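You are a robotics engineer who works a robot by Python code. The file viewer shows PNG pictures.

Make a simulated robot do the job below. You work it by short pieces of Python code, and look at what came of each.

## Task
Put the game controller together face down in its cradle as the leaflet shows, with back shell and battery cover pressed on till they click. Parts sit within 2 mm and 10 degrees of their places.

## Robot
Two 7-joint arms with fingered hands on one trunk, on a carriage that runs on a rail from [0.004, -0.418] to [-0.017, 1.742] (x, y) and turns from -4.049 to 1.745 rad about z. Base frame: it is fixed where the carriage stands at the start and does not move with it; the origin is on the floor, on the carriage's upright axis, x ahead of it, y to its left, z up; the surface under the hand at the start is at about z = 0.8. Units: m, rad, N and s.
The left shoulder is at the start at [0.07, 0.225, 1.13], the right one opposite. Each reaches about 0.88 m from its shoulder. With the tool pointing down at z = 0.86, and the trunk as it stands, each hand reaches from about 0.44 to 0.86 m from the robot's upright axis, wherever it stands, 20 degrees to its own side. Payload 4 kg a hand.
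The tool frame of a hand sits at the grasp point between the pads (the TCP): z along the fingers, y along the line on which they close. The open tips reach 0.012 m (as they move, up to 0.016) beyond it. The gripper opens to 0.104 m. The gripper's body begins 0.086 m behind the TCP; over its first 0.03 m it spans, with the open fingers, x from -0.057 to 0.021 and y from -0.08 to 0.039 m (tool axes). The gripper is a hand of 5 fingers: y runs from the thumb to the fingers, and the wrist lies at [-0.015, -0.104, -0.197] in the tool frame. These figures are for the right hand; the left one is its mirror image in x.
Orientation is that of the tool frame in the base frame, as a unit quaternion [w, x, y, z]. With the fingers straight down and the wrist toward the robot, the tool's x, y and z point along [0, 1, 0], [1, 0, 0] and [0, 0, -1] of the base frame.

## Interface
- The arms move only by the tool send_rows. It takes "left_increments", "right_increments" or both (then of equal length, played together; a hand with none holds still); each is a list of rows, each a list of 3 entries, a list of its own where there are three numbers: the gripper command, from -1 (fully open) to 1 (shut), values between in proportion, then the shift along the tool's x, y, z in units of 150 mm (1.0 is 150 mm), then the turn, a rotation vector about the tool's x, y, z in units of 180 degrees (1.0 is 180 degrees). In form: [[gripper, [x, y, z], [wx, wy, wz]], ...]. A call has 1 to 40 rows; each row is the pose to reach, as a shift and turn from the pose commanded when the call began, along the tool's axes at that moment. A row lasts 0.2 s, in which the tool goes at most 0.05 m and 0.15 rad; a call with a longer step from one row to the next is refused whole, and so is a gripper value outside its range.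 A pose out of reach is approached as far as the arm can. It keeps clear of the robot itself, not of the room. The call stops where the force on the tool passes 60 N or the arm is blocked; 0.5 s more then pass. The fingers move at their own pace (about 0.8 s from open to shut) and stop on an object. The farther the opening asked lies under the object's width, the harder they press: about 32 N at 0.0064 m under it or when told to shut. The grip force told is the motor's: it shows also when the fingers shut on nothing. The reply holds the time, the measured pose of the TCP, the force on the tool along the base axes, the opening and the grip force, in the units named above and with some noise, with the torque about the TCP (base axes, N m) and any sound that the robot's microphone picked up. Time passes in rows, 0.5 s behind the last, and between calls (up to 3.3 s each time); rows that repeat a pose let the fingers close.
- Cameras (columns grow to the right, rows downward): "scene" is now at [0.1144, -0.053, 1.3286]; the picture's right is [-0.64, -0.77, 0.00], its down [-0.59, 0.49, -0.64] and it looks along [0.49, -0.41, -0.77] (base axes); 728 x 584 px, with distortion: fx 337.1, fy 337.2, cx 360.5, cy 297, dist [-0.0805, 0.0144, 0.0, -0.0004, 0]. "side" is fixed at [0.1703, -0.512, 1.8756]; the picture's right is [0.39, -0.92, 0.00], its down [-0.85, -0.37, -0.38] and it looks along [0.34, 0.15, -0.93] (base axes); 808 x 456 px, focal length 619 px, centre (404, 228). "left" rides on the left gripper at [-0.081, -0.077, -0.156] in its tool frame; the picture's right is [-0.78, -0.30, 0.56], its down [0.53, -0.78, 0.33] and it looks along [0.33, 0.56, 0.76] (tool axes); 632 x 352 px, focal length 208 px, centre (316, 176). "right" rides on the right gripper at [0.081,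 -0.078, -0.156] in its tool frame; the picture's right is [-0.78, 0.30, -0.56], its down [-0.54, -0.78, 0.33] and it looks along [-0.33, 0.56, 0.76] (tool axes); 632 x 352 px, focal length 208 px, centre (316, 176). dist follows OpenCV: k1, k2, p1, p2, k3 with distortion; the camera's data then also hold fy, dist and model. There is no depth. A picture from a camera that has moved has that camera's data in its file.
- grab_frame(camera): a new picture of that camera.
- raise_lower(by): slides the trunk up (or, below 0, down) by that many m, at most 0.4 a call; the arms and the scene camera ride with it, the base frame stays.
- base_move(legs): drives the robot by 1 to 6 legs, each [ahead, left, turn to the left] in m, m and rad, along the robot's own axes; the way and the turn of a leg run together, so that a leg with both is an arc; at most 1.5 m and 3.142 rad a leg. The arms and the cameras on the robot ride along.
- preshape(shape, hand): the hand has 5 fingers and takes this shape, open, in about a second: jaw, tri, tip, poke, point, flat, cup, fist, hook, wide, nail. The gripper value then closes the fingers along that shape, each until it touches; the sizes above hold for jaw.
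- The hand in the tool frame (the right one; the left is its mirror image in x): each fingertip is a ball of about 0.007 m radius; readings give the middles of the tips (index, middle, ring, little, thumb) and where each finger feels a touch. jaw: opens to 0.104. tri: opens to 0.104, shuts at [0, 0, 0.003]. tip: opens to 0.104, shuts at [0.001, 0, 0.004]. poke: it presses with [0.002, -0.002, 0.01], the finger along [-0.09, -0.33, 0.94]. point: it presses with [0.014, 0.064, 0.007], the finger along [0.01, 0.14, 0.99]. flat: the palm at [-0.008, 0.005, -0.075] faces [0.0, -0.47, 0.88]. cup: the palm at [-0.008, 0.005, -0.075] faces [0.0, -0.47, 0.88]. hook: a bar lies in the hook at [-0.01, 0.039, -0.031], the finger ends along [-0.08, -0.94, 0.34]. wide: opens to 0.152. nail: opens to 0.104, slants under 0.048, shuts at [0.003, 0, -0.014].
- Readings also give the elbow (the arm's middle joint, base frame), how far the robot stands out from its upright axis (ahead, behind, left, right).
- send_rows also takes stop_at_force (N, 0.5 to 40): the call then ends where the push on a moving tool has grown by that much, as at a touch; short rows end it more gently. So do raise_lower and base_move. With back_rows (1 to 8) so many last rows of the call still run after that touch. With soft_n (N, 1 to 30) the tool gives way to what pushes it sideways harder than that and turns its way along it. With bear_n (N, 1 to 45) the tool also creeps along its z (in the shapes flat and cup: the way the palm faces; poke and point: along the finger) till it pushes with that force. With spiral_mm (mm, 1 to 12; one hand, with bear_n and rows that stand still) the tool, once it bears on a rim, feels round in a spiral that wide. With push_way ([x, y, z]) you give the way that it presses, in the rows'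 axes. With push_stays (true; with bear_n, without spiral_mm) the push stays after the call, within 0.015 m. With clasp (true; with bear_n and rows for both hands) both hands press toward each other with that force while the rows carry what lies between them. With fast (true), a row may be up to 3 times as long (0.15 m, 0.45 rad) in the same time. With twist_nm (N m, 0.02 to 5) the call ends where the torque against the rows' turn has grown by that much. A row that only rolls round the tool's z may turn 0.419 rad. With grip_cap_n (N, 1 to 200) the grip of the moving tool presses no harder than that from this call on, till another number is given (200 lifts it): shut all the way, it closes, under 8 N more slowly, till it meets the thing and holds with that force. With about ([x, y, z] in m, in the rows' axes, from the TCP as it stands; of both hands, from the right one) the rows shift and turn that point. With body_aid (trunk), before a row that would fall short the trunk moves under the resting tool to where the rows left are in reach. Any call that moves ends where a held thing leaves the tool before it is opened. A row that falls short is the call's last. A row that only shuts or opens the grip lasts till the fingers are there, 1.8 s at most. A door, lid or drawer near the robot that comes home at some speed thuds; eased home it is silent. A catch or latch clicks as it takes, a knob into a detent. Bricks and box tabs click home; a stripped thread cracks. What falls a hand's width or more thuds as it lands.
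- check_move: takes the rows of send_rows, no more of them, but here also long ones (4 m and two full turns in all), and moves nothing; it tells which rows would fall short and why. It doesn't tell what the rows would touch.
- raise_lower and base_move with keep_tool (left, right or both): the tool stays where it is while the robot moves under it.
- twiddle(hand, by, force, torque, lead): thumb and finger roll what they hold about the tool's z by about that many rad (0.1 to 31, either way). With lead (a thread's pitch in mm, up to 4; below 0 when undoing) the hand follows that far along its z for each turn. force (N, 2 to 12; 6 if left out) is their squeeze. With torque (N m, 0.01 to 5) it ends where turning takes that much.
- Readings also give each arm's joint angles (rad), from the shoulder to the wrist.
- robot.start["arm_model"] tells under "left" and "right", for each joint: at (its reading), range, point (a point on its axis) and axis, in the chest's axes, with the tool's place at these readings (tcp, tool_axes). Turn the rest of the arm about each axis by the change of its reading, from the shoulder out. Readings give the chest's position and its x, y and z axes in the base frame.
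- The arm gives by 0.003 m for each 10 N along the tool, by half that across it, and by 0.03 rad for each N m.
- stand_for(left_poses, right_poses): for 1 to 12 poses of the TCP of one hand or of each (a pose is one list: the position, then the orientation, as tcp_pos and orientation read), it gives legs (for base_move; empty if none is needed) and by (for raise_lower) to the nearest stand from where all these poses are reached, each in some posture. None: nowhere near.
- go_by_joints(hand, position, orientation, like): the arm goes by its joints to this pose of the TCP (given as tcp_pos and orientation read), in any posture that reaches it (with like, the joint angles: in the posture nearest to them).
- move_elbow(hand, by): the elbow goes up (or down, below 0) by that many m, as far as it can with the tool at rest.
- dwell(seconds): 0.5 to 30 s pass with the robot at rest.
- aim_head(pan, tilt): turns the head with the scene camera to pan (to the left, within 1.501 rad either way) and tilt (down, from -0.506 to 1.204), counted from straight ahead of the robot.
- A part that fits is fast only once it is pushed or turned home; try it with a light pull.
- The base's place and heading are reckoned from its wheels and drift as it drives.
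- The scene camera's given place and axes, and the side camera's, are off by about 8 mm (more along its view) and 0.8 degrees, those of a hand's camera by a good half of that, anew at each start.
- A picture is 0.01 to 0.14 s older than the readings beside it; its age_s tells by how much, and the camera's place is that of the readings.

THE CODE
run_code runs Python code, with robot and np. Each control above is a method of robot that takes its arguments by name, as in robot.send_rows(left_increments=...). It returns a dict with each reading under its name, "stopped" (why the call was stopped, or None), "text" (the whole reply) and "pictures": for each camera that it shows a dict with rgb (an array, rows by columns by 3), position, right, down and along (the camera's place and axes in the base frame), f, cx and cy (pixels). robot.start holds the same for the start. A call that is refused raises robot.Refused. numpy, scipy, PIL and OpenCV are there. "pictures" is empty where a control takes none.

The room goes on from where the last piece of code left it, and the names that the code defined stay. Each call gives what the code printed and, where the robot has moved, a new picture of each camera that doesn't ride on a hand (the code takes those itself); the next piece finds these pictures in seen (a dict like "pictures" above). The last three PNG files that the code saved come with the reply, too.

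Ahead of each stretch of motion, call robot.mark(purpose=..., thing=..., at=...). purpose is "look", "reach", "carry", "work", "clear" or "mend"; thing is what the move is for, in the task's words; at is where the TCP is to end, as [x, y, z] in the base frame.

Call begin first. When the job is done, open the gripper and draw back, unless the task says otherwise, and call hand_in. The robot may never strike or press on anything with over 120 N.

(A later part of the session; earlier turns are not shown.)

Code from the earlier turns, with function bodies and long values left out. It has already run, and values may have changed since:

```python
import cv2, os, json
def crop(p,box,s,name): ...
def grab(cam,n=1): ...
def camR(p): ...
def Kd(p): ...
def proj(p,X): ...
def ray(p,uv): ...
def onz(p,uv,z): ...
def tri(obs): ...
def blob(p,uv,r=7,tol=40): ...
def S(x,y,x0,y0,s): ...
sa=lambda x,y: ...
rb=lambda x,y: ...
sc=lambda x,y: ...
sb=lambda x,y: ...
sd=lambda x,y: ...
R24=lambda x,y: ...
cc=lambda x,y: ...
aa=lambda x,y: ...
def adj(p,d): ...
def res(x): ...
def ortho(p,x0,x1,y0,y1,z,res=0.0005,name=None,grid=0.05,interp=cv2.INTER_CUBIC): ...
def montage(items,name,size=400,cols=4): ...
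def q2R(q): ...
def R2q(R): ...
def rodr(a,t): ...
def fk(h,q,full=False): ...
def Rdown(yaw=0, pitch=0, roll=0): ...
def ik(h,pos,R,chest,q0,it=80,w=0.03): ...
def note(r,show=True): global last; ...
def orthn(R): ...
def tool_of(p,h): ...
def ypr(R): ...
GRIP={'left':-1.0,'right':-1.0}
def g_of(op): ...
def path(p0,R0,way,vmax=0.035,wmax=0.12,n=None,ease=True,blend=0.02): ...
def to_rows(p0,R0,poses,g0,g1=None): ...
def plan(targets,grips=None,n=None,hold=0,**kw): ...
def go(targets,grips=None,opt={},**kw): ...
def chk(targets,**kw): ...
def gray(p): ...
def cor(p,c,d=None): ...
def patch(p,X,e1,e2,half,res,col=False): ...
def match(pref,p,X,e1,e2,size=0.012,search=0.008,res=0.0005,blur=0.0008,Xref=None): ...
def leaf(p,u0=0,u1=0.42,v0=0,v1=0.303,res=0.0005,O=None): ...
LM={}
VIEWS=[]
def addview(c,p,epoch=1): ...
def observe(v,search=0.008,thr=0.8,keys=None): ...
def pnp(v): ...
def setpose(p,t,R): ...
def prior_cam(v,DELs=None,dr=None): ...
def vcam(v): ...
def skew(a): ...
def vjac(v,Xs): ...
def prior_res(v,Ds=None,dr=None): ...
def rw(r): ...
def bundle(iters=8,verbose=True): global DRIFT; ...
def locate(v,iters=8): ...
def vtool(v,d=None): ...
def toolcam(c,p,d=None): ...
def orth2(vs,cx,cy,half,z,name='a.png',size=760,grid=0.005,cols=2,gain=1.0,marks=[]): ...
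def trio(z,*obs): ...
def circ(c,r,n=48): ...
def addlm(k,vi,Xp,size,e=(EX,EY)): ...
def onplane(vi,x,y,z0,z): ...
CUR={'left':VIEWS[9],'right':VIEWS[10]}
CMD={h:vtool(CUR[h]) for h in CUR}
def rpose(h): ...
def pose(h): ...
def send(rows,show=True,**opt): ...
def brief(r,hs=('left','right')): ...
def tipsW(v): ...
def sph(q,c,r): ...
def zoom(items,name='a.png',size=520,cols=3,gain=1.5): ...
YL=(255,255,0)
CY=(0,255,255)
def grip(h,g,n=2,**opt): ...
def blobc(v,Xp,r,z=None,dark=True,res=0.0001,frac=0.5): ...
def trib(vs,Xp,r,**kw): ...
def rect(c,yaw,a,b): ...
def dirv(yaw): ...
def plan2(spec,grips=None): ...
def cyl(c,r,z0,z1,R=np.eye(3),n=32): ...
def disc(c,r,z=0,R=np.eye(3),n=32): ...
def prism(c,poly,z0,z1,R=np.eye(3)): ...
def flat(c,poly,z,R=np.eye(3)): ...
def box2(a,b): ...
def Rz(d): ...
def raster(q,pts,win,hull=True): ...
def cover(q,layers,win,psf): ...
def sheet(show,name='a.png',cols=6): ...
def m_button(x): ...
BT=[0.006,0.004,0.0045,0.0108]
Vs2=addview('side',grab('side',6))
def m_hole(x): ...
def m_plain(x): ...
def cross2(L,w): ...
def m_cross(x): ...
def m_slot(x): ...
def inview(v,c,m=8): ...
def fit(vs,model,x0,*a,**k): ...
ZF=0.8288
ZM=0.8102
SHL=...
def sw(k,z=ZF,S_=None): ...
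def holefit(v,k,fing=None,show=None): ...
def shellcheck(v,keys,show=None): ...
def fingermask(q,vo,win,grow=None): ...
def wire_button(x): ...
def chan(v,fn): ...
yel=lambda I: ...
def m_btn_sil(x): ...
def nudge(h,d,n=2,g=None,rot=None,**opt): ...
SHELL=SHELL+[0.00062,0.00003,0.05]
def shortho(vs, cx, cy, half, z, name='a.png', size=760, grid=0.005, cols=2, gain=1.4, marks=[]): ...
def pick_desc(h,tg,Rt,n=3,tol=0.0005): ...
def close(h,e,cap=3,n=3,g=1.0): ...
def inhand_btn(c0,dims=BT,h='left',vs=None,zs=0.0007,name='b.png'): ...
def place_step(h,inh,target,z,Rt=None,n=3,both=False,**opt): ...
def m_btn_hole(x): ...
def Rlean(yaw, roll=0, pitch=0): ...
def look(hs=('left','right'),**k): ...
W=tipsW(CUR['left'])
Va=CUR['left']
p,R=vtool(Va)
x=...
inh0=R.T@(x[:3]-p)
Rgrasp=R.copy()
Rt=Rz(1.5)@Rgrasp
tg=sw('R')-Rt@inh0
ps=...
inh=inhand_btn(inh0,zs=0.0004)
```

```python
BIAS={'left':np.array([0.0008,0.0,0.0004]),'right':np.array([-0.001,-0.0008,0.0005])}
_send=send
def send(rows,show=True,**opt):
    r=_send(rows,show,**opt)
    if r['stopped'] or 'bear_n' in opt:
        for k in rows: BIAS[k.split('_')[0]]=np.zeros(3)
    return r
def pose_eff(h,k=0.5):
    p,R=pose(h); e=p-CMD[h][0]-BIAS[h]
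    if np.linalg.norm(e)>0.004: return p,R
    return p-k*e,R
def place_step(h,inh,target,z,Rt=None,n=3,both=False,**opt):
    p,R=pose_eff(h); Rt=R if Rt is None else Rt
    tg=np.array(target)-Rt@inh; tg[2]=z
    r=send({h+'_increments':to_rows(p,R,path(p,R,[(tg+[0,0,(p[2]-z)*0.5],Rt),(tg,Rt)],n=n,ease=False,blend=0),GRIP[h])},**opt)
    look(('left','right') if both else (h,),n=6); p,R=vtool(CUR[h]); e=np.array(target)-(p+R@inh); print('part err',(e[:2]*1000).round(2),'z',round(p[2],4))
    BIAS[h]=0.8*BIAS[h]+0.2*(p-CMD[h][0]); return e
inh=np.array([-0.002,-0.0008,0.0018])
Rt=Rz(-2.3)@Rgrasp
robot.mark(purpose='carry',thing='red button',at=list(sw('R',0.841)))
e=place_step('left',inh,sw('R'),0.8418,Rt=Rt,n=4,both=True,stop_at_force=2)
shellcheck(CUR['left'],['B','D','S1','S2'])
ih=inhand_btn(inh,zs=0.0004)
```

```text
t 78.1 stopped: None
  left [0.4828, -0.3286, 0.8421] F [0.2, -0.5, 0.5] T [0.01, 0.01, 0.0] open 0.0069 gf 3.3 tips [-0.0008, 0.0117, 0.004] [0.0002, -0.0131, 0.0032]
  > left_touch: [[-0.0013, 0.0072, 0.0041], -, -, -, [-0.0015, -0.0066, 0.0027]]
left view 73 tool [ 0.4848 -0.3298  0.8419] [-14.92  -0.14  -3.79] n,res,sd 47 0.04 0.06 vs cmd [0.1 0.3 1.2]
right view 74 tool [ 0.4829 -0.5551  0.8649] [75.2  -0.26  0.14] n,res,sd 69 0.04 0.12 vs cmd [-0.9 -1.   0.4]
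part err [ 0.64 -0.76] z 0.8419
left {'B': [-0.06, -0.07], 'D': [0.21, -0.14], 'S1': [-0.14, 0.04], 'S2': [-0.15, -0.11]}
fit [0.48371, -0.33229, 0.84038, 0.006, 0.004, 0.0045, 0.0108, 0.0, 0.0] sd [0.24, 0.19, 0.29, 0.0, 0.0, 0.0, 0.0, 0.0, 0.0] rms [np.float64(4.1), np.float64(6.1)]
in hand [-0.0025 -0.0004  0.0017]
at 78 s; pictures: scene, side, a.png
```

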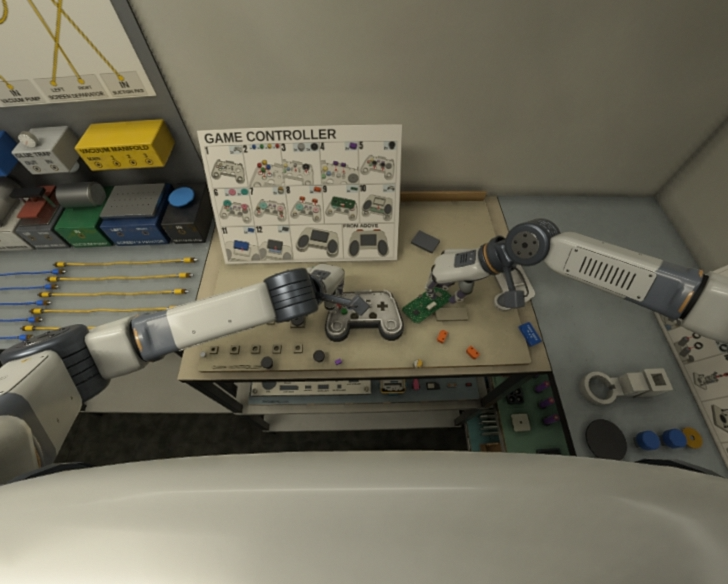

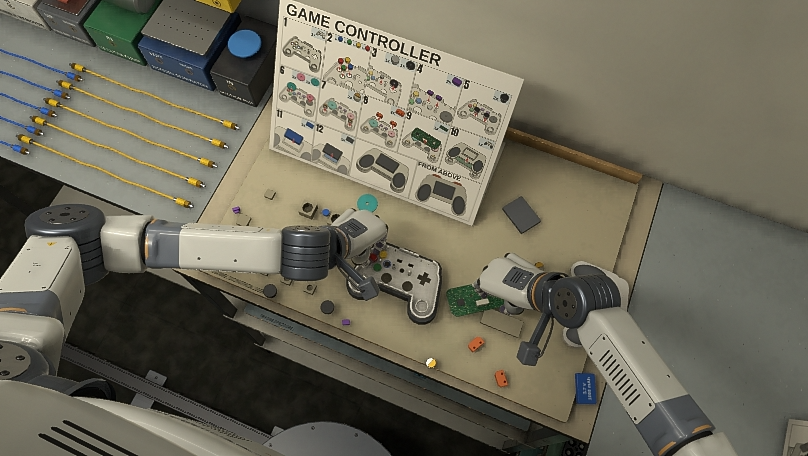

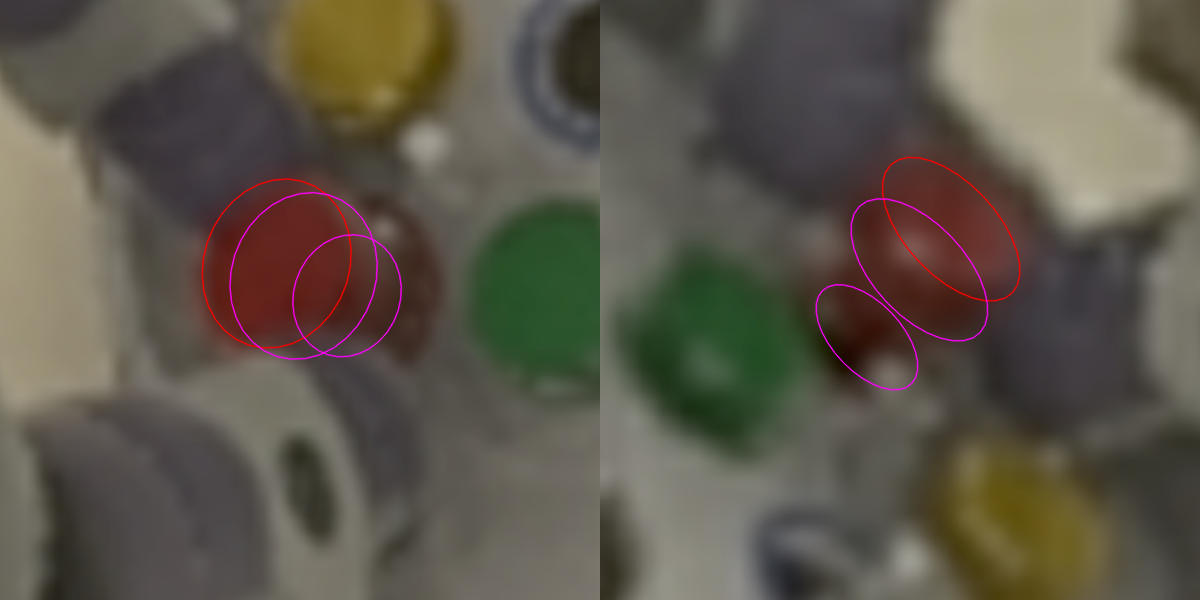

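```python
p,R=pose('left')
r=send({'left_increments':to_rows(p,R,[(p+[0.0002,-0.0004,0],R),(p+[0.0002,-0.0004,-0.0008],R),(p+[0.0002,-0.0004,-0.0016],R)],GRIP['left'])},stop_at_force=2)
look(n=6); shellcheck(CUR['left'],['B','D','S1','S2'])
ih=inhand_btn(inh,zs=0.0004); p,R=vtool(CUR['left']); print((p+R@ih-sw('R'))*1000)
```

```text
t 79.1 stopped: None
  left [0.4837, -0.3282, 0.8411] F [-0.2, 0.8, 1.4] T [0.02, 0.0, 0.0] open 0.0069 gf 3.1 tips [-0.0008, 0.0117, 0.004] [0.0002, -0.0131, 0.0032]
  > left_touch: [[-0.0024, 0.0085, 0.0052], -, -, -, [-0.0019, -0.0078, 0.0029]]
left view 75 tool [ 0.4857 -0.3307  0.841 ] [-14.9   -0.19  -3.82] n,res,sd 47 0.04 0.06 vs cmd [ 0.8 -0.1  1.8]
right view 76 tool [ 0.4828 -0.5548  0.8652] [75.2  -0.25  0.13] n,res,sd 70 0.03 0.11 vs cmd [-1.1 -0.7  0.7]
left {'B': [0.05, -0.29], 'D': [0.2, -0.33], 'S1': [-0.23, -0.17], 'S2': [-0.17, -0.24]}
fit [0.48448, -0.33277, 0.83915, 0.006, 0.004, 0.0045, 0.0108, 0.0, 0.0] sd [0.25, 0.2, 0.28, 0.0, 0.0, 0.0, 0.0, 0.0, 0.0] rms [np.float64(3.8), np.float64(5.5)]
in hand [-0.0022 -0.0006  0.002 ]
[ 0.3738 -0.3332 10.346 ]
at 79 s; pictures: scene, side, a.png
```

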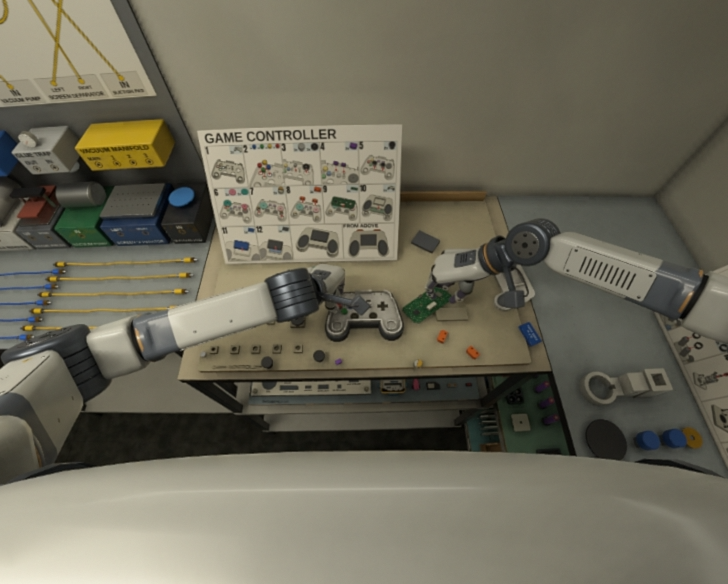

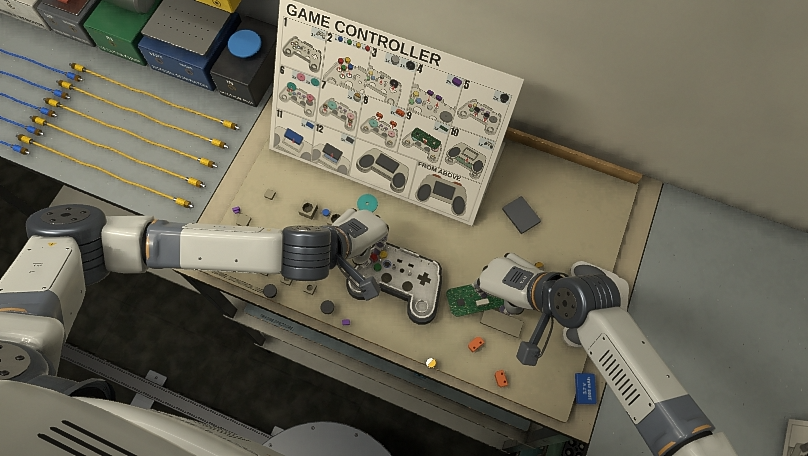

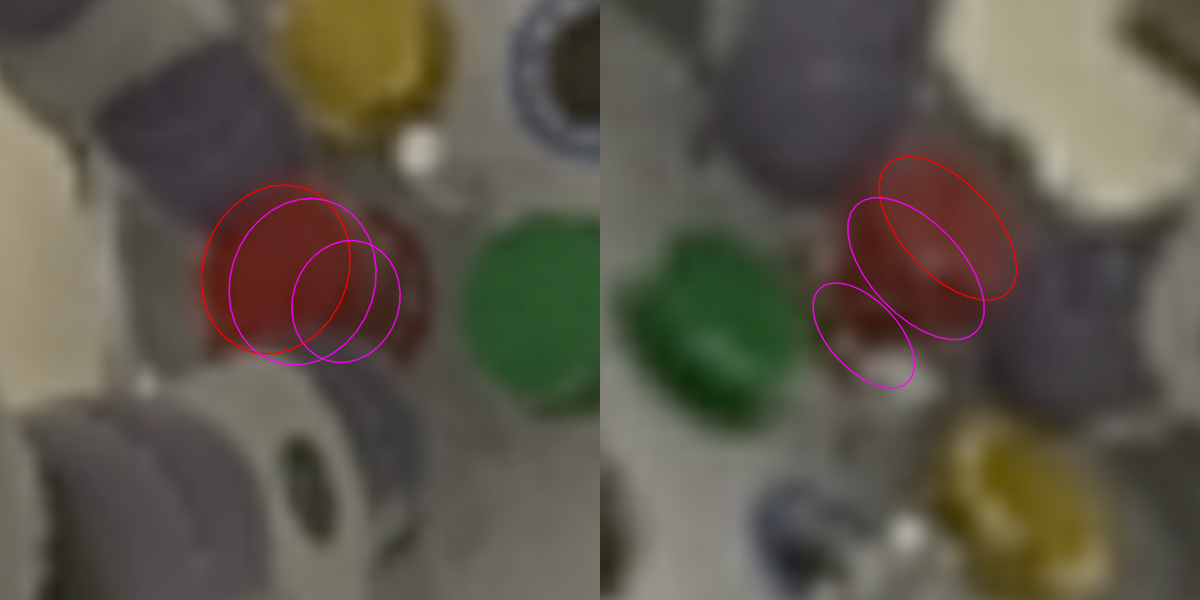

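```python
robot.mark(purpose='clear',thing='red button',at=list(sw('R',0.845)))
p,R=pose('left')
r=send({'left_increments':to_rows(p,R,[(p,R),(p+[0,-0.0003,0.0015],R),(p+[0,-0.0005,0.004],R)],g_of(0.017))})
look(n=6)
x0=np.array(list(sw('R',ZF+0.0042))+BT+[0,0]); w,b=wire_button(x0)
zoom([(v,sw('R',0.834),0.03,w[:2]) for v in (CUR['left'],CUR['right'])],size=700,cols=2,gain=1.5)
```

```text
t 80.9 stopped: None
  left [0.4841, -0.3297, 0.8432] F [1.0, 0.3, -0.5] T [-0.01, -0.01, 0.02] open 0.0189 gf 0.0 tips [-0.001, 0.0169, 0.0039] [0.0004, -0.017, 0.0023]
left view 77 tool [ 0.4852 -0.3318  0.8437] [-14.92  -0.15  -3.83] n,res,sd 49 0.04 0.06 vs cmd [ 0.3 -0.8  0.5]
right view 78 tool [ 0.4829 -0.555   0.865 ] [75.2  -0.25  0.14] n,res,sd 70 0.04 0.12 vs cmd [-0.9 -0.9  0.5]
at 81 s; pictures: scene, side, a.png
```

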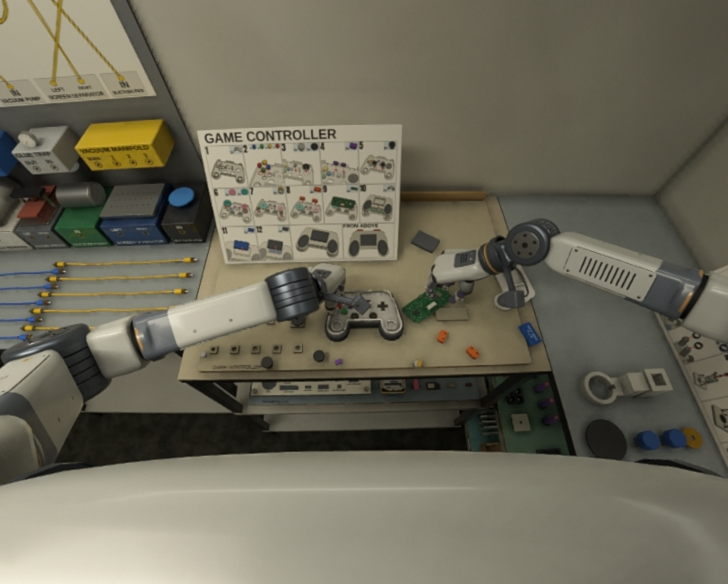

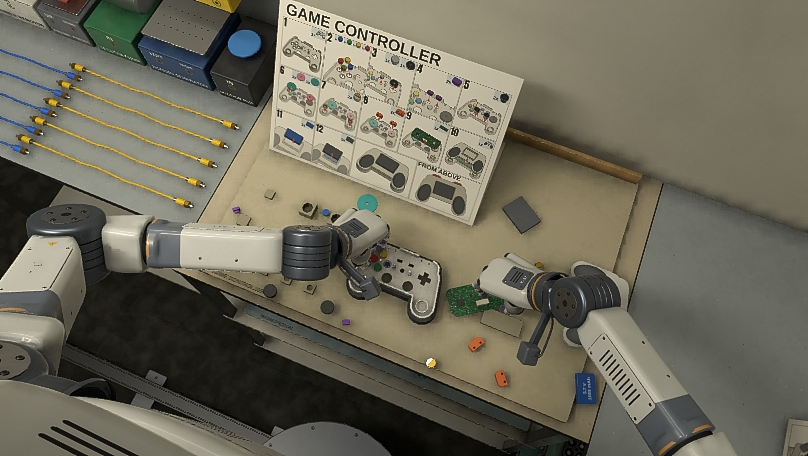

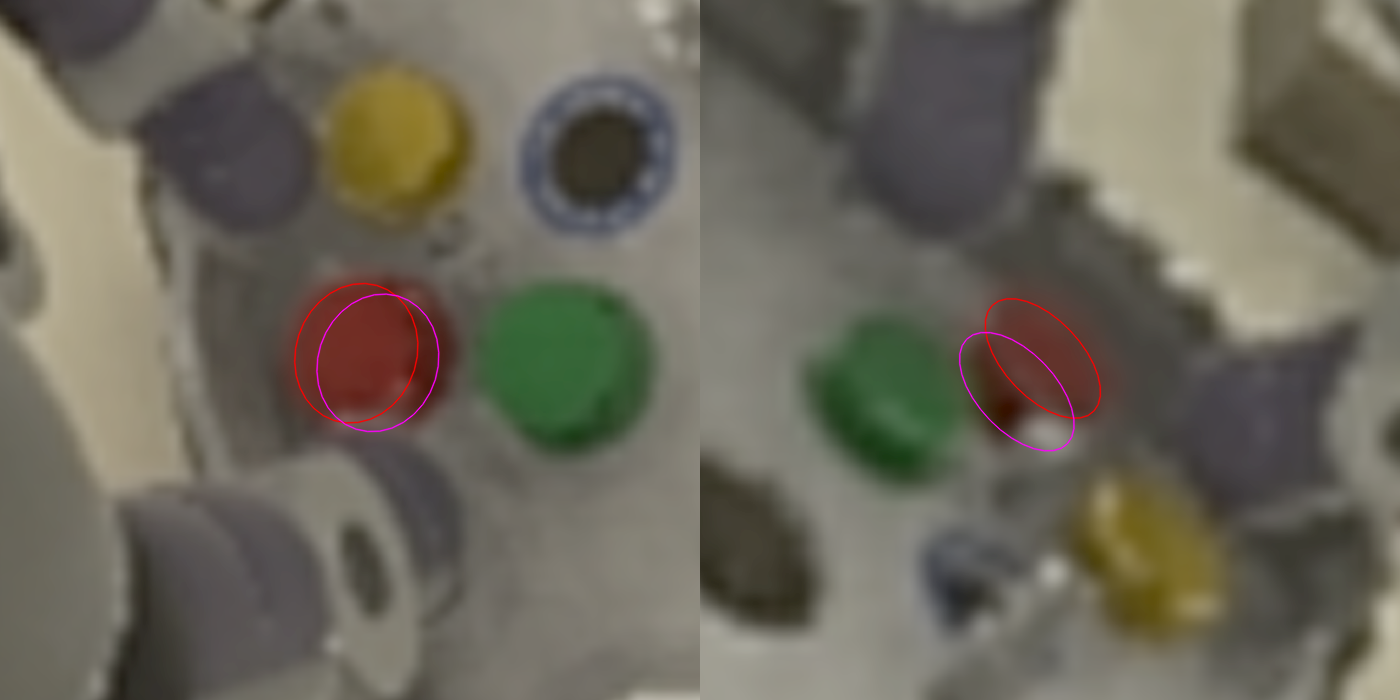

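```python
import time; t0=time.time()
def specks(vi,thr=5,maxn=25):
    v=VIEWS[vi]; q=vcam(v); g=gray(q); d=cv2.GaussianBlur(g,(0,0),0.8)-cv2.GaussianBlur(g,(0,0),2.5)
    e=np.abs(d); mx=cv2.dilate(e,np.ones((7,7))); ring=np.ones((13,13),np.float32); ring[3:10,3:10]=0; rm=cv2.dilate(e,ring.astype(np.uint8))
    ys,xs=np.nonzero((e==mx)&(e>2.2)&(rm<0.5*e)); out=[]
    for x_,y_ in sorted(zip(xs,ys),key=lambda a:-e[a[1],a[0]]):
        c=q['f32'][y_,x_]
        if not(10<x_<g.shape[1]-10 and 10<y_<g.shape[0]-10) or not(c[0]>c[2]+12 and c[0]>70): continue
        Xp=onz(q,(x_,y_),ZM)[0]
        if 0.352<Xp[0]<0.75 and -0.735<Xp[1]<-0.045 and not(Xp[0]>0.61 and Xp[1]>-0.48) and all(np.linalg.norm(Xp-l['X'])>0.004 for l in LM.values()):
            k='m%d'%len(LM); addlm(k,vi,Xp,0.0025); out.append(k)
            if len(out)>=maxn: break
    return out
new=[]
for vi in (47,36,56,39,64,32,28,17,9,23): new+=specks(vi)
print(len(new))
for k,(x,y),z,sz in [('pdA',(0.4555,-0.547),0.8155,.004),('nS1',(0.515,-0.1625),0.8255,.004),('nS2',(0.515,-0.2205),0.8255,.004)]: pass
use=[i for i in range(len(VIEWS)) if i in (7,9,10,11,12,17,18,21,23,28,31,32,33,34,36,38,39,41,47,49,51,53,56,58,62,64,66,71,73,77,78)]
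for i in use: observe(VIEWS[i],0.002,thr=0.75,keys=new)
good=[]
for k in new:
    obs=[(vcam(VIEWS[i]),VIEWS[i]['obs'][k]) for i in use if k in VIEWS[i]['obs']]
    ok=len(obs)>=3
    if ok:
        W=np.array([onz(q,u,ZM)[0] for q,u in obs]); C=np.array([q['position'] for q,u in obs]); ok=np.median(np.linalg.norm(W-np.median(W,0),axis=1))<0.0007 and np.ptp(C,axis=0).max()>0.05
    if ok: good.append(k)
    else:
        del LM[k]
        for v in VIEWS: v['obs'].pop(k,None)
print(len(good),time.time()-t0)
L0={k:LM[k]['X'].copy() for k in LM if k[0]=='L' and LM[k].get('sd',1)<0.0005}
bundle()
def regauge(L0):
    ks=list(L0); a=np.array([LM[k]['X'] for k in ks]); b=np.array([L0[k] for k in ks]); print('leaflet shift',((a-b).mean(0)*1000).round(2))
regauge(L0)
for k in good: print(k,LM[k]['X'],round(LM[k]['sd'],4),sum(k in v['obs'] for v in VIEWS))
print(time.time()-t0)
```

```text
36
20 3.028883695602417
side [ 3.2  3.2 -1.3 -2.   8.5  0.1] +- [0.8 0.9 1.5 1.  1.1 1.3]
scene [-2.   1.1  7.7  7.6 -1.8  5.1] +- [0.8 1.1 1.3 1.3 1.4 1.4]
left [-1.4 -1.9 -5.6 11.5 -3.  -0.9] +- [0.7 0.5 1.  0.7 0.5 0.8]
right [ -3.1   5.5  -1.1  -3.5 -10.8  -0.4] +- [0.8 0.6 1.  0.7 0.6 0.8]
views [('l67', 47, 0.03), ('l68', 47, 0.03), ('l69', 47, 0.03), ('l70', 47, 0.02), ('l71', 53, 0.03), ('r72', 70, 0.02), ('l73', 52, 0.03), ('r74', 69, 0.02), ('l75', 47, 0.03), ('r76', 70, 0.02), ('l77', 52, 0.03), ('r78', 81, 0.03)]
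prior rms [0.66 0.47 0.5  0.94 0.85 0.83]
leaflet shift [-0.28  0.23 -0.33]
m121 [ 0.4072 -0.2627  0.81  ] 0.0001 12
m123 [ 0.3793 -0.414   0.81  ] 0.0 28
m124 [ 0.3596 -0.4064  0.8101] 0.0001 21
m127 [ 0.4018 -0.2344  0.8104] 0.0002 9
m128 [ 0.4173 -0.1826  0.8102] 0.0002 8
m129 [ 0.5713 -0.3741  0.8099] 0.0001 9
m130 [ 0.4407 -0.215   0.8112] 0.0007 4
m131 [ 0.58   -0.31    0.8101] 0.0002 16
m132 [ 0.4112 -0.1731  0.8108] 0.0009 5
m134 [ 0.5232 -0.5693  0.8079] 0.0008 3
m137 [ 0.407  -0.5223  0.81  ] 0.0001 20
m138 [ 0.397  -0.4702  0.8102] 0.0001 23
m140 [ 0.4311 -0.6513  0.8104] 0.0001 11
m141 [ 0.3805 -0.5526  0.8099] 0.0001 10
m142 [ 0.4653 -0.6442  0.8103] 0.0001 16
m143 [ 0.6331 -0.6428  0.8104] 0.0002 11
m151 [ 0.446  -0.6045  0.8094] 0.0001 14
m152 [ 0.3756 -0.5067  0.8097] 0.0001 18
m153 [ 0.4084 -0.5702  0.8097] 0.0001 5
m154 [ 0.5171 -0.6191  0.8093] 0.0002 5
5.7290198802948
at 81 s; pictures: none, as the robot has not moved
```

```python
ZM=0.8100
for h in CUR: locate(CUR[h])
sh=[]
vs=[VIEWS[i] for i in (47,49,64,66,71,38,65)]
a=fit([VIEWS[i] for i in (47,49,64,66,71)],m_hole,list(sw('B'))+[0.00727,0.006,0.0051,0.002],[2e-4]*3+[0]*4,margin=1.2,fing=None,show=sh)
d=fit([VIEWS[i] for i in (47,49,64,66,71,65,72)],m_cross,list(sw('D'))+[0.0238,0.0087,0.002,0.008],[2e-4]*6+[0.02],margin=1.5,show=sh)
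s1=fit([VIEWS[i] for i in (47,49,64,66,71,65,72)],m_plain,list(sw('S1'))+[0.0095,0.002],[2e-4]*5,margin=1.2)
s2=fit([VIEWS[i] for i in (47,49,64,66,71,65,72)],m_plain,list(sw('S2'))+[0.0095,0.002],[2e-4]*5,margin=1.2)
for k,x in [('B',a),('D',d),('S1',s1),('S2',s2)]: print(k,((x[:3]-sw(k))*1000).round(2))
xb=fit([VIEWS[i] for i in (33,36,0,Vs2['p'] is None or 37)],m_button,[0.535,-0.2125,0.8210]+BT,[2e-4]*3+[0]*4,margin=1.0,roi=lambda x:disc(x[:3],0.006),show=sh,iters=12)
sheet(sh,'b.png',8)
orth2([VIEWS[33],VIEWS[36],VIEWS[64],VIEWS[37]],0.532,-0.212,0.045,0.825,gain=1.4,size=700,marks=[(circ([xb[0],xb[1],0.825],0.006),CY),(circ(xb[:3],0.006),YL)])
```

```text
fit [0.48411, -0.3585, 0.8279, 0.00727, 0.006, 0.0051, 0.002] sd [0.02, 0.02, 0.04, 0.0, 0.0, 0.0, 0.0] rms [np.float64(5.7), np.float64(5.4), np.float64(5.1), np.float64(5.3), np.float64(5.5)]
fit [0.48461, -0.42939, 0.8281, 0.02324, 0.00813, 0.0014, 0.00705] sd [0.01, 0.01, 0.02, 0.03, 0.02, 0.05, 0.92] rms [np.float64(5.6), np.float64(5.8), np.float64(4.6), np.float64(4.8), np.float64(4.1), np.float64(6.1), np.float64(6.0)]
fit [0.46007, -0.36754, 0.82842, 0.0095, 0.00182] sd [0.01, 0.01, 0.04, 0.02, 0.07] rms [np.float64(5.3), np.float64(5.2), np.float64(4.7), np.float64(4.8), np.float64(4.1), np.float64(5.4), np.float64(5.5)]
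fit [0.46034, -0.40758, 0.82827, 0.00939, 0.00167] sd [0.02, 0.02, 0.03, 0.02, 0.05] rms [np.float64(5.4), np.float64(5.3), np.float64(4.4), np.float64(5.2), np.float64(4.6), np.float64(5.9), np.float64(5.9)]
B [-0.22 -0.07 -0.9 ]
D [-0.33  0.04 -0.7 ]
S1 [-0.34  0.09 -0.38]
S2 [-0.41  0.05 -0.53]
fit [0.5345, -0.2122, 0.82028, 0.006, 0.004, 0.0045, 0.0108] sd [0.09, 0.05, 0.15, 0.0, 0.0, 0.0, 0.0] rms [np.float64(3.5), np.float64(3.7), np.float64(7.7), np.float64(5.2)]
at 81 s; pictures: a.png
```

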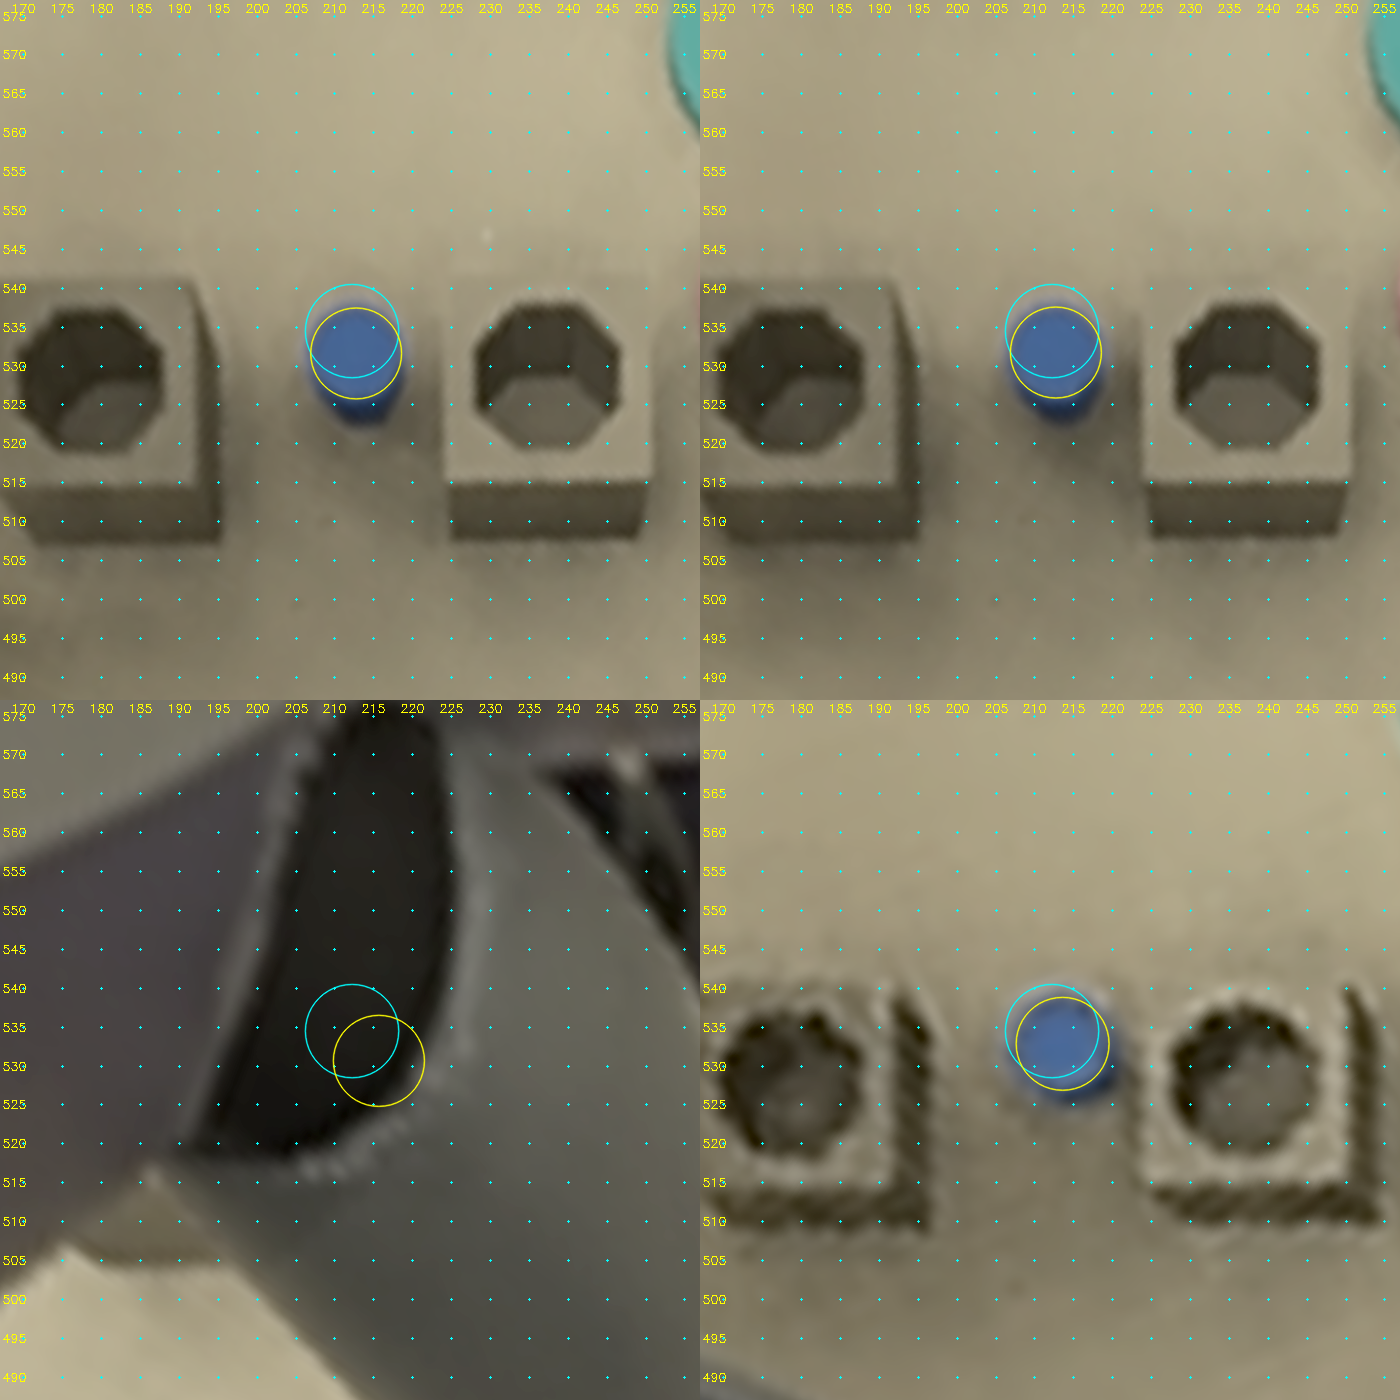

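```python
ZF=0.8282; SHELL=SHELL+[-0.00032,0.00003,0]
def sw(k,z=None,S_=None):
    S_=SHELL if S_ is None else S_; l=SHL[k] if isinstance(k,str) else k
    return np.r_[S_[:2],ZF if z is None else z]+Rz(S_[2])@np.r_[l[0],l[1],0]
for h in CUR: CMD[h]=(CMD[h][0]+[-0.0003,0.0001,-0.0005],CMD[h][1])
def travel(h,way,g=None,gdelay=3,vmax=0.03,**opt):
    p,R=pose_eff(h); rr=to_rows(p,R,path(p,R,way,vmax=vmax),GRIP[h])
    if g is not None:
        for e in rr[gdelay:]: e[0]=g
    return send({h+'_increments':rr},**opt)
ZB=0.8209; INB=np.array([-0.0005,0.0003,0.0021])
blue=np.array([0.5345,-0.2122,ZB]); Rr=Rdown(0); tg=blue-Rr@INB
p,R=pose('left')
robot.mark(purpose='reach',thing='blue button',at=tg.tolist())
r=travel('left',[(p+[0,0,0.02],R),(tg+[-0.005,-0.015,0.042],Rr),(tg+[0,0,0.018],Rr)],g=g_of(0.02),vmax=0.028)
look(n=6)
xb=fit([CUR['left']],m_button,list(blue)+BT,[2e-4]*2+[0]*5,fing=[CUR['left']],margin=1.5)
xs=fit([CUR['left'],CUR['right']],m_button,list(sw('R',ZF+0.004))+BT,[2e-4]*3+[0]*4,roi=lambda x:disc(x[:3],0.006),margin=0.5); print((xs[:3]-sw('R'))*1000)
zoom([(CUR['left'],blue,0.03,wire_button(xb)[0]),(CUR['left'],sw('C'),0.035,[])],size=600,cols=2,gain=1.5)
```

```text
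t 83.0 stopped: None
  left [0.5343, -0.2105, 0.8415] F [0.6, -0.1, -0.5] T [-0.02, 0.03, 0.01] open 0.0188 gf 0.1 tips [-0.0014, 0.0175, 0.0031] [-0.0004, -0.0188, 0.003]
left view 79 tool [ 0.535  -0.2112  0.8398] [-0.29  0.24 -0.3 ] n,res,sd 26 0.06 0.09 vs cmd [0.5 0.4 0.5]
right view 80 tool [ 0.483 -0.555  0.865] [75.22 -0.27  0.15] n,res,sd 79 0.03 0.07 vs cmd [-0.6 -1.   1. ]
fit [0.53433, -0.21244, 0.8209, 0.006, 0.004, 0.0045, 0.0108] sd [0.1, 0.09, 0.0, 0.0, 0.0, 0.0, 0.0] rms [np.float64(4.0)]
fit [0.48386, -0.33239, 0.83318, 0.006, 0.004, 0.0045, 0.0108] sd [0.07, 0.1, 0.28, 0.0, 0.0, 0.0, 0.0] rms [np.float64(2.0), np.float64(6.3)]
[0.069  0.0078 4.9791]
at 83 s; pictures: scene, side, a.png
```

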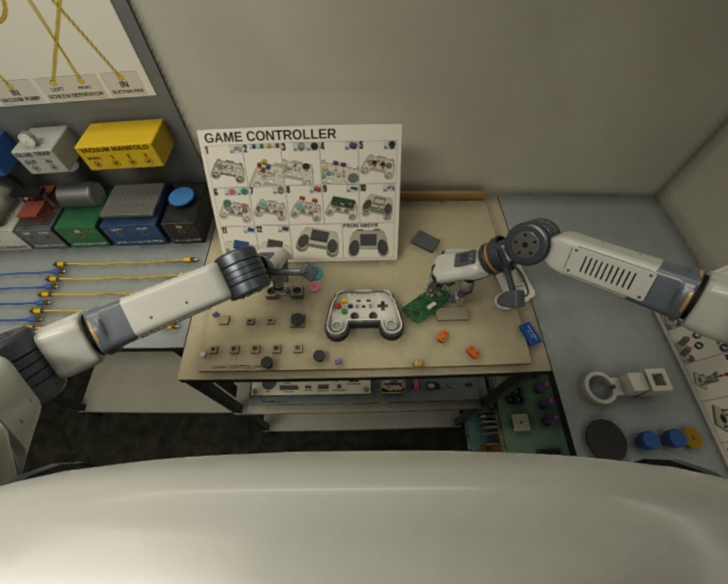

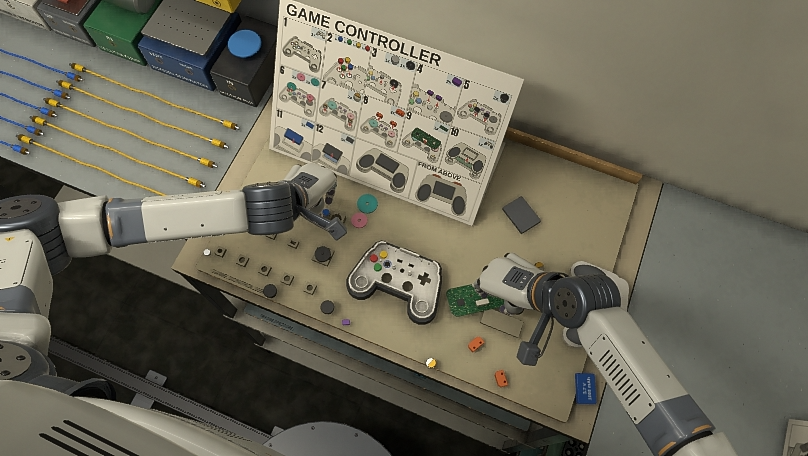

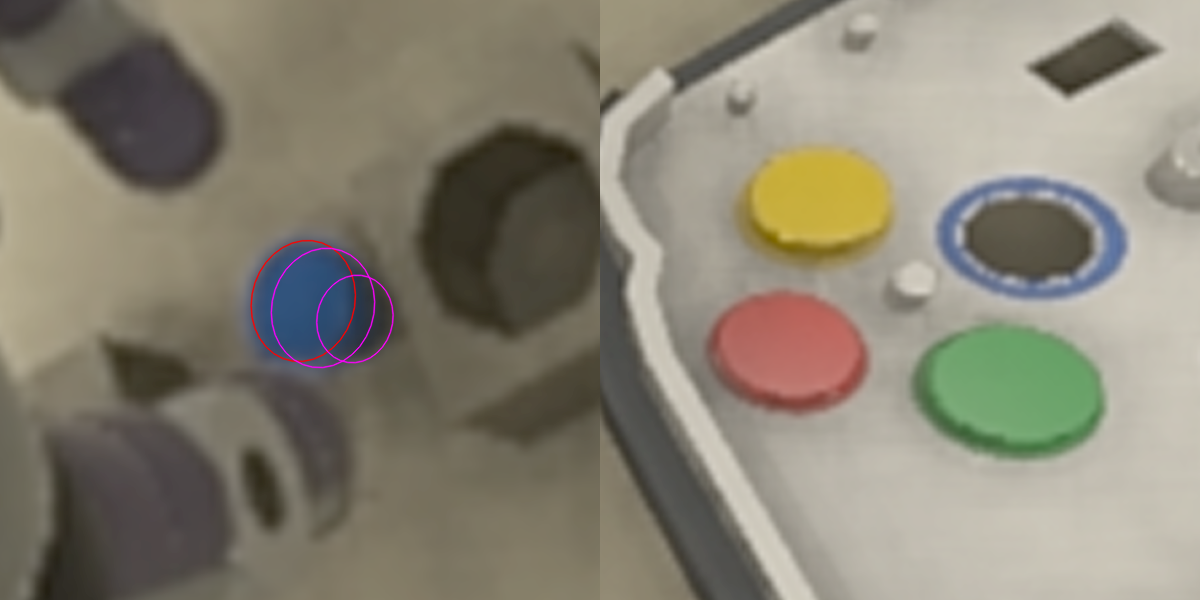

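```python
def descend(h,tg,Rt,n=3,**opt):
    p,R=pose_eff(h)
    r=send({h+'_increments':to_rows(p,R,path(p,R,[(tg+[0,0,(p[2]-tg[2])*0.5],Rt),(tg,Rt)],n=n,ease=False,blend=0),GRIP[h])},**opt)
    look((h,),n=6); p,R=vtool(CUR[h]); e=tg-p; print('err',(e*1000).round(2)); BIAS[h]=0.8*BIAS[h]+0.2*(p-CMD[h][0]); return e
blue[:2]=xb[:2]; tg=blue-Rr@INB
e=descend('left',tg,Rr,n=3)
xb=fit([CUR['left']],m_button,list(blue)+BT,[2e-4]*2+[0]*5,fing=[CUR['left']],margin=1.5); p,R=vtool(CUR['left']); print(R.T@(xb[:3]-p))
```

```text
t 84.0 stopped: None
  left [0.5326, -0.2115, 0.8229] F [-0.3, -0.1, -0.4] T [0.0, 0.02, 0.01] open 0.0188 gf 0.1 tips [-0.0014, 0.0175, 0.0031] [-0.0004, -0.0188, 0.003]
left view 81 tool [ 0.5336 -0.2117  0.823 ] [-0.3   0.25  0.2 ] n,res,sd 25 0.05 0.09 vs cmd [0.2 0.4 0.5]
err [ 0.43 -0.19 -0.02]
fit [0.53452, -0.21246, 0.8209, 0.006, 0.004, 0.0045, 0.0108] sd [0.12, 0.12, 0.0, 0.0, 0.0, 0.0, 0.0] rms [np.float64(4.8)]
[-0.0007  0.0009  0.0021]
at 84 s; pictures: scene, side
```

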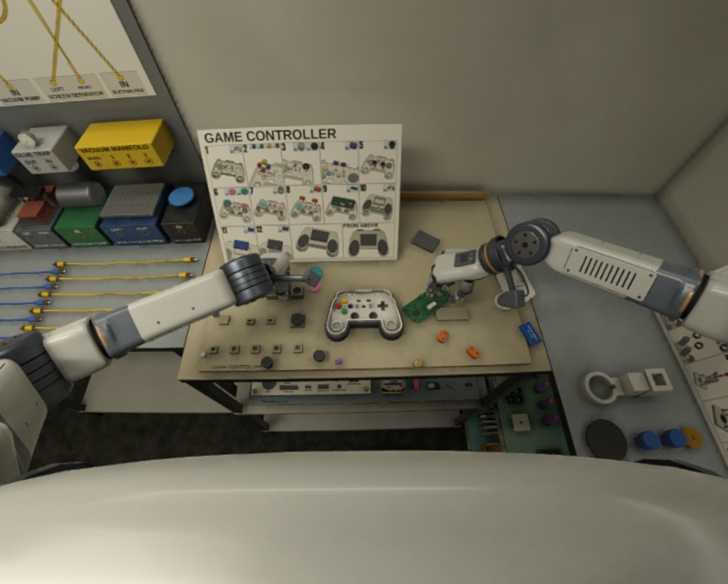

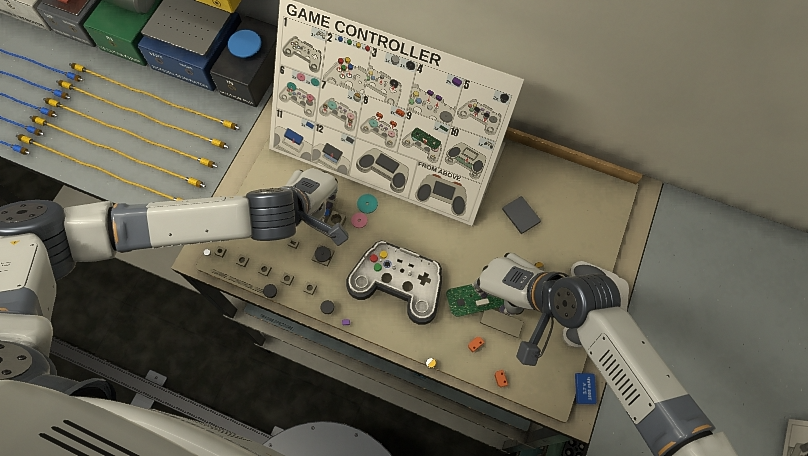

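```python
r=close('left',np.zeros(3),n=2)
look(('left',),n=6); Va=CUR['left']; p,R=vtool(Va)
x=fit([Va],m_button,list(blue)+BT,[2e-4,2e-4]+[0]*5,fing=[Va],margin=1.5); inh0=R.T@(x[:3]-p); print('inhand if on mat',inh0)
Rt=Rdown(5); tg=sw('B')-Rt@inh0; tg[2]=0.8470
robot.mark(purpose='carry',thing='blue button',at=tg.tolist())
r=travel('left',[(p+[0,0,0.02],R),(p+[-0.004,-0.015,0.042],R),(tg+[0.003,0.012,0.018],Rt),(tg,Rt)],vmax=0.026)
look(n=8)
shellcheck(CUR['left'],['H','D','S1','S2']); shellcheck(CUR['right'],['D','S1','S2'])
inh=inhand_btn(inh0,zs=0.0004)
print((vtool(CUR['left'])[0]+vtool(CUR['left'])[1]@inh-sw('B'))*1000)
```

```text
t 85.4 stopped: None
  left [0.5326, -0.2115, 0.8232] F [1.4, -0.2, 0.0] T [0.0, -0.04, -0.03] open 0.0084 gf 3.2 tips [-0.0006, 0.0124, 0.0043] [0.0, -0.0118, 0.0023]
  > left_mean force: [0.14, 0.23, 0.18]
  > left_touch: [[-0.0006, 0.0068, 0.0039], -, -, -, [-0.0001, -0.0069, 0.003]]
  > right_mean force: [0.02, -0.03, 0.16]
left view 82 tool [ 0.5335 -0.2118  0.8233] [-0.29  0.23  0.2 ] n,res,sd 26 0.06 0.09 vs cmd [0.1 0.3 0.8]
fit [0.53301, -0.21233, 0.8209, 0.006, 0.004, 0.0045, 0.0108] sd [0.22, 0.15, 0.0, 0.0, 0.0, 0.0, 0.0] rms [np.float64(4.4)]
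inhand if on mat [-0.0005 -0.0005  0.0024]
t 87.7 stopped: None
  left [0.4828, -0.3571, 0.8465] F [0.2, 0.1, -0.1] T [0.05, 0.0, 0.02] open 0.0077 gf 3.2 tips [-0.0006, 0.0124, 0.0043] [-0.0008, -0.0126, 0.004]
  > left_touch: [[-0.0009, 0.0067, 0.0044], -, -, -, [-0.0013, -0.006, 0.0029]]
left view 83 tool [ 0.4844 -0.3572  0.8457] [ 5.18 -0.02  0.13] n,res,sd 61 0.03 0.05 vs cmd [-0.2  1.  -1.1]
right view 84 tool [ 0.4829 -0.555   0.865 ] [75.22 -0.27  0.15] n,res,sd 75 0.03 0.08 vs cmd [-0.6 -1.1  1. ]
left {'H': [-0.2, -0.38], 'D': [0.01, -0.36], 'S1': [-0.06, -0.2], 'S2': [-0.2, -0.22]}
right {'D': [0.21, -0.1], 'S1': [0.22, -0.34], 'S2': [0.18, 0.11]}
fit [0.48483, -0.35839, 0.84294, 0.006, 0.004, 0.0045, 0.0108, 0.0, 0.0] sd [0.23, 0.24, 0.31, 0.0, 0.0, 0.0, 0.0, 0.0, 0.0] rms [np.float64(5.7), np.float64(7.8)]
in hand [-0.0012  0.0003  0.0027]
[ 0.8221  0.0088 14.738 ]
at 88 s; pictures: scene, side, a.png
```

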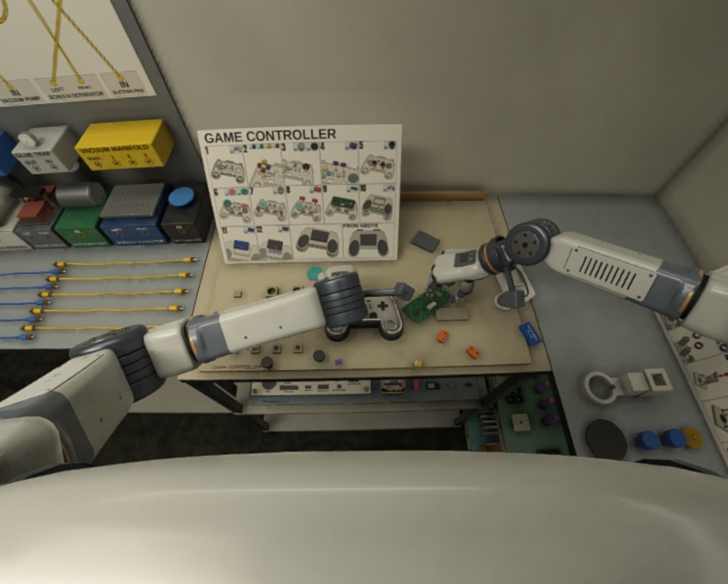

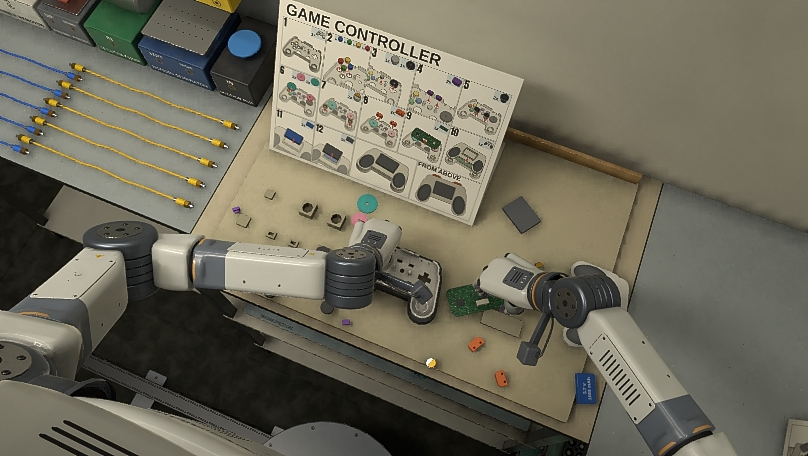

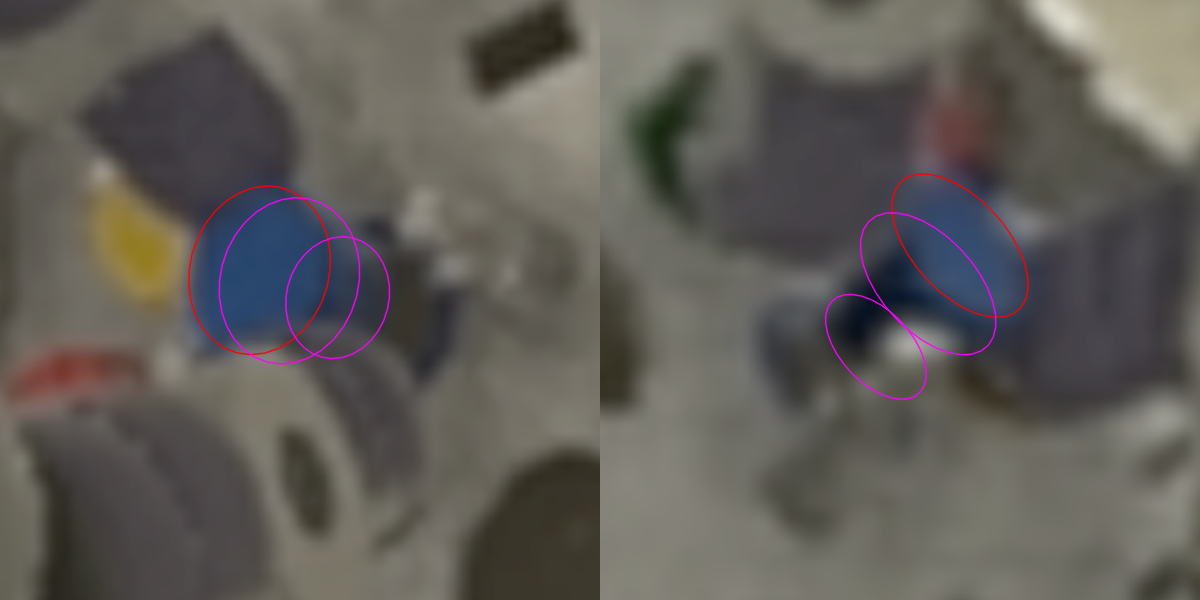

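```python
SHELL=SHELL+[0,-0.0002,0]
inh=np.array([-0.0009,0.0001,0.0025])
robot.mark(purpose='carry',thing='blue button',at=list(sw('B',0.840)))
e=place_step('left',inh,sw('B'),0.8420,n=3,stop_at_force=2)
```

```text
t 88.7 stopped: None
  left [0.4845, -0.3578, 0.8437] F [-0.1, -0.5, 0.5] T [0.01, -0.02, 0.02] open 0.0076 gf 2.5 tips [-0.0006, 0.0124, 0.0043] [-0.0008, -0.0126, 0.004]
  > left_touch: [[-0.0016, 0.0071, 0.0051], -, -, -, [-0.0009, -0.0062, 0.0035]]
left view 85 tool [ 0.4845 -0.3581  0.8422] [ 5.13 -0.09  0.04] n,res,sd 60 0.03 0.06 vs cmd [ 0.9  0.2 -0.1]
part err [-0.72  0.42] z 0.8422
at 89 s; pictures: scene, side
```

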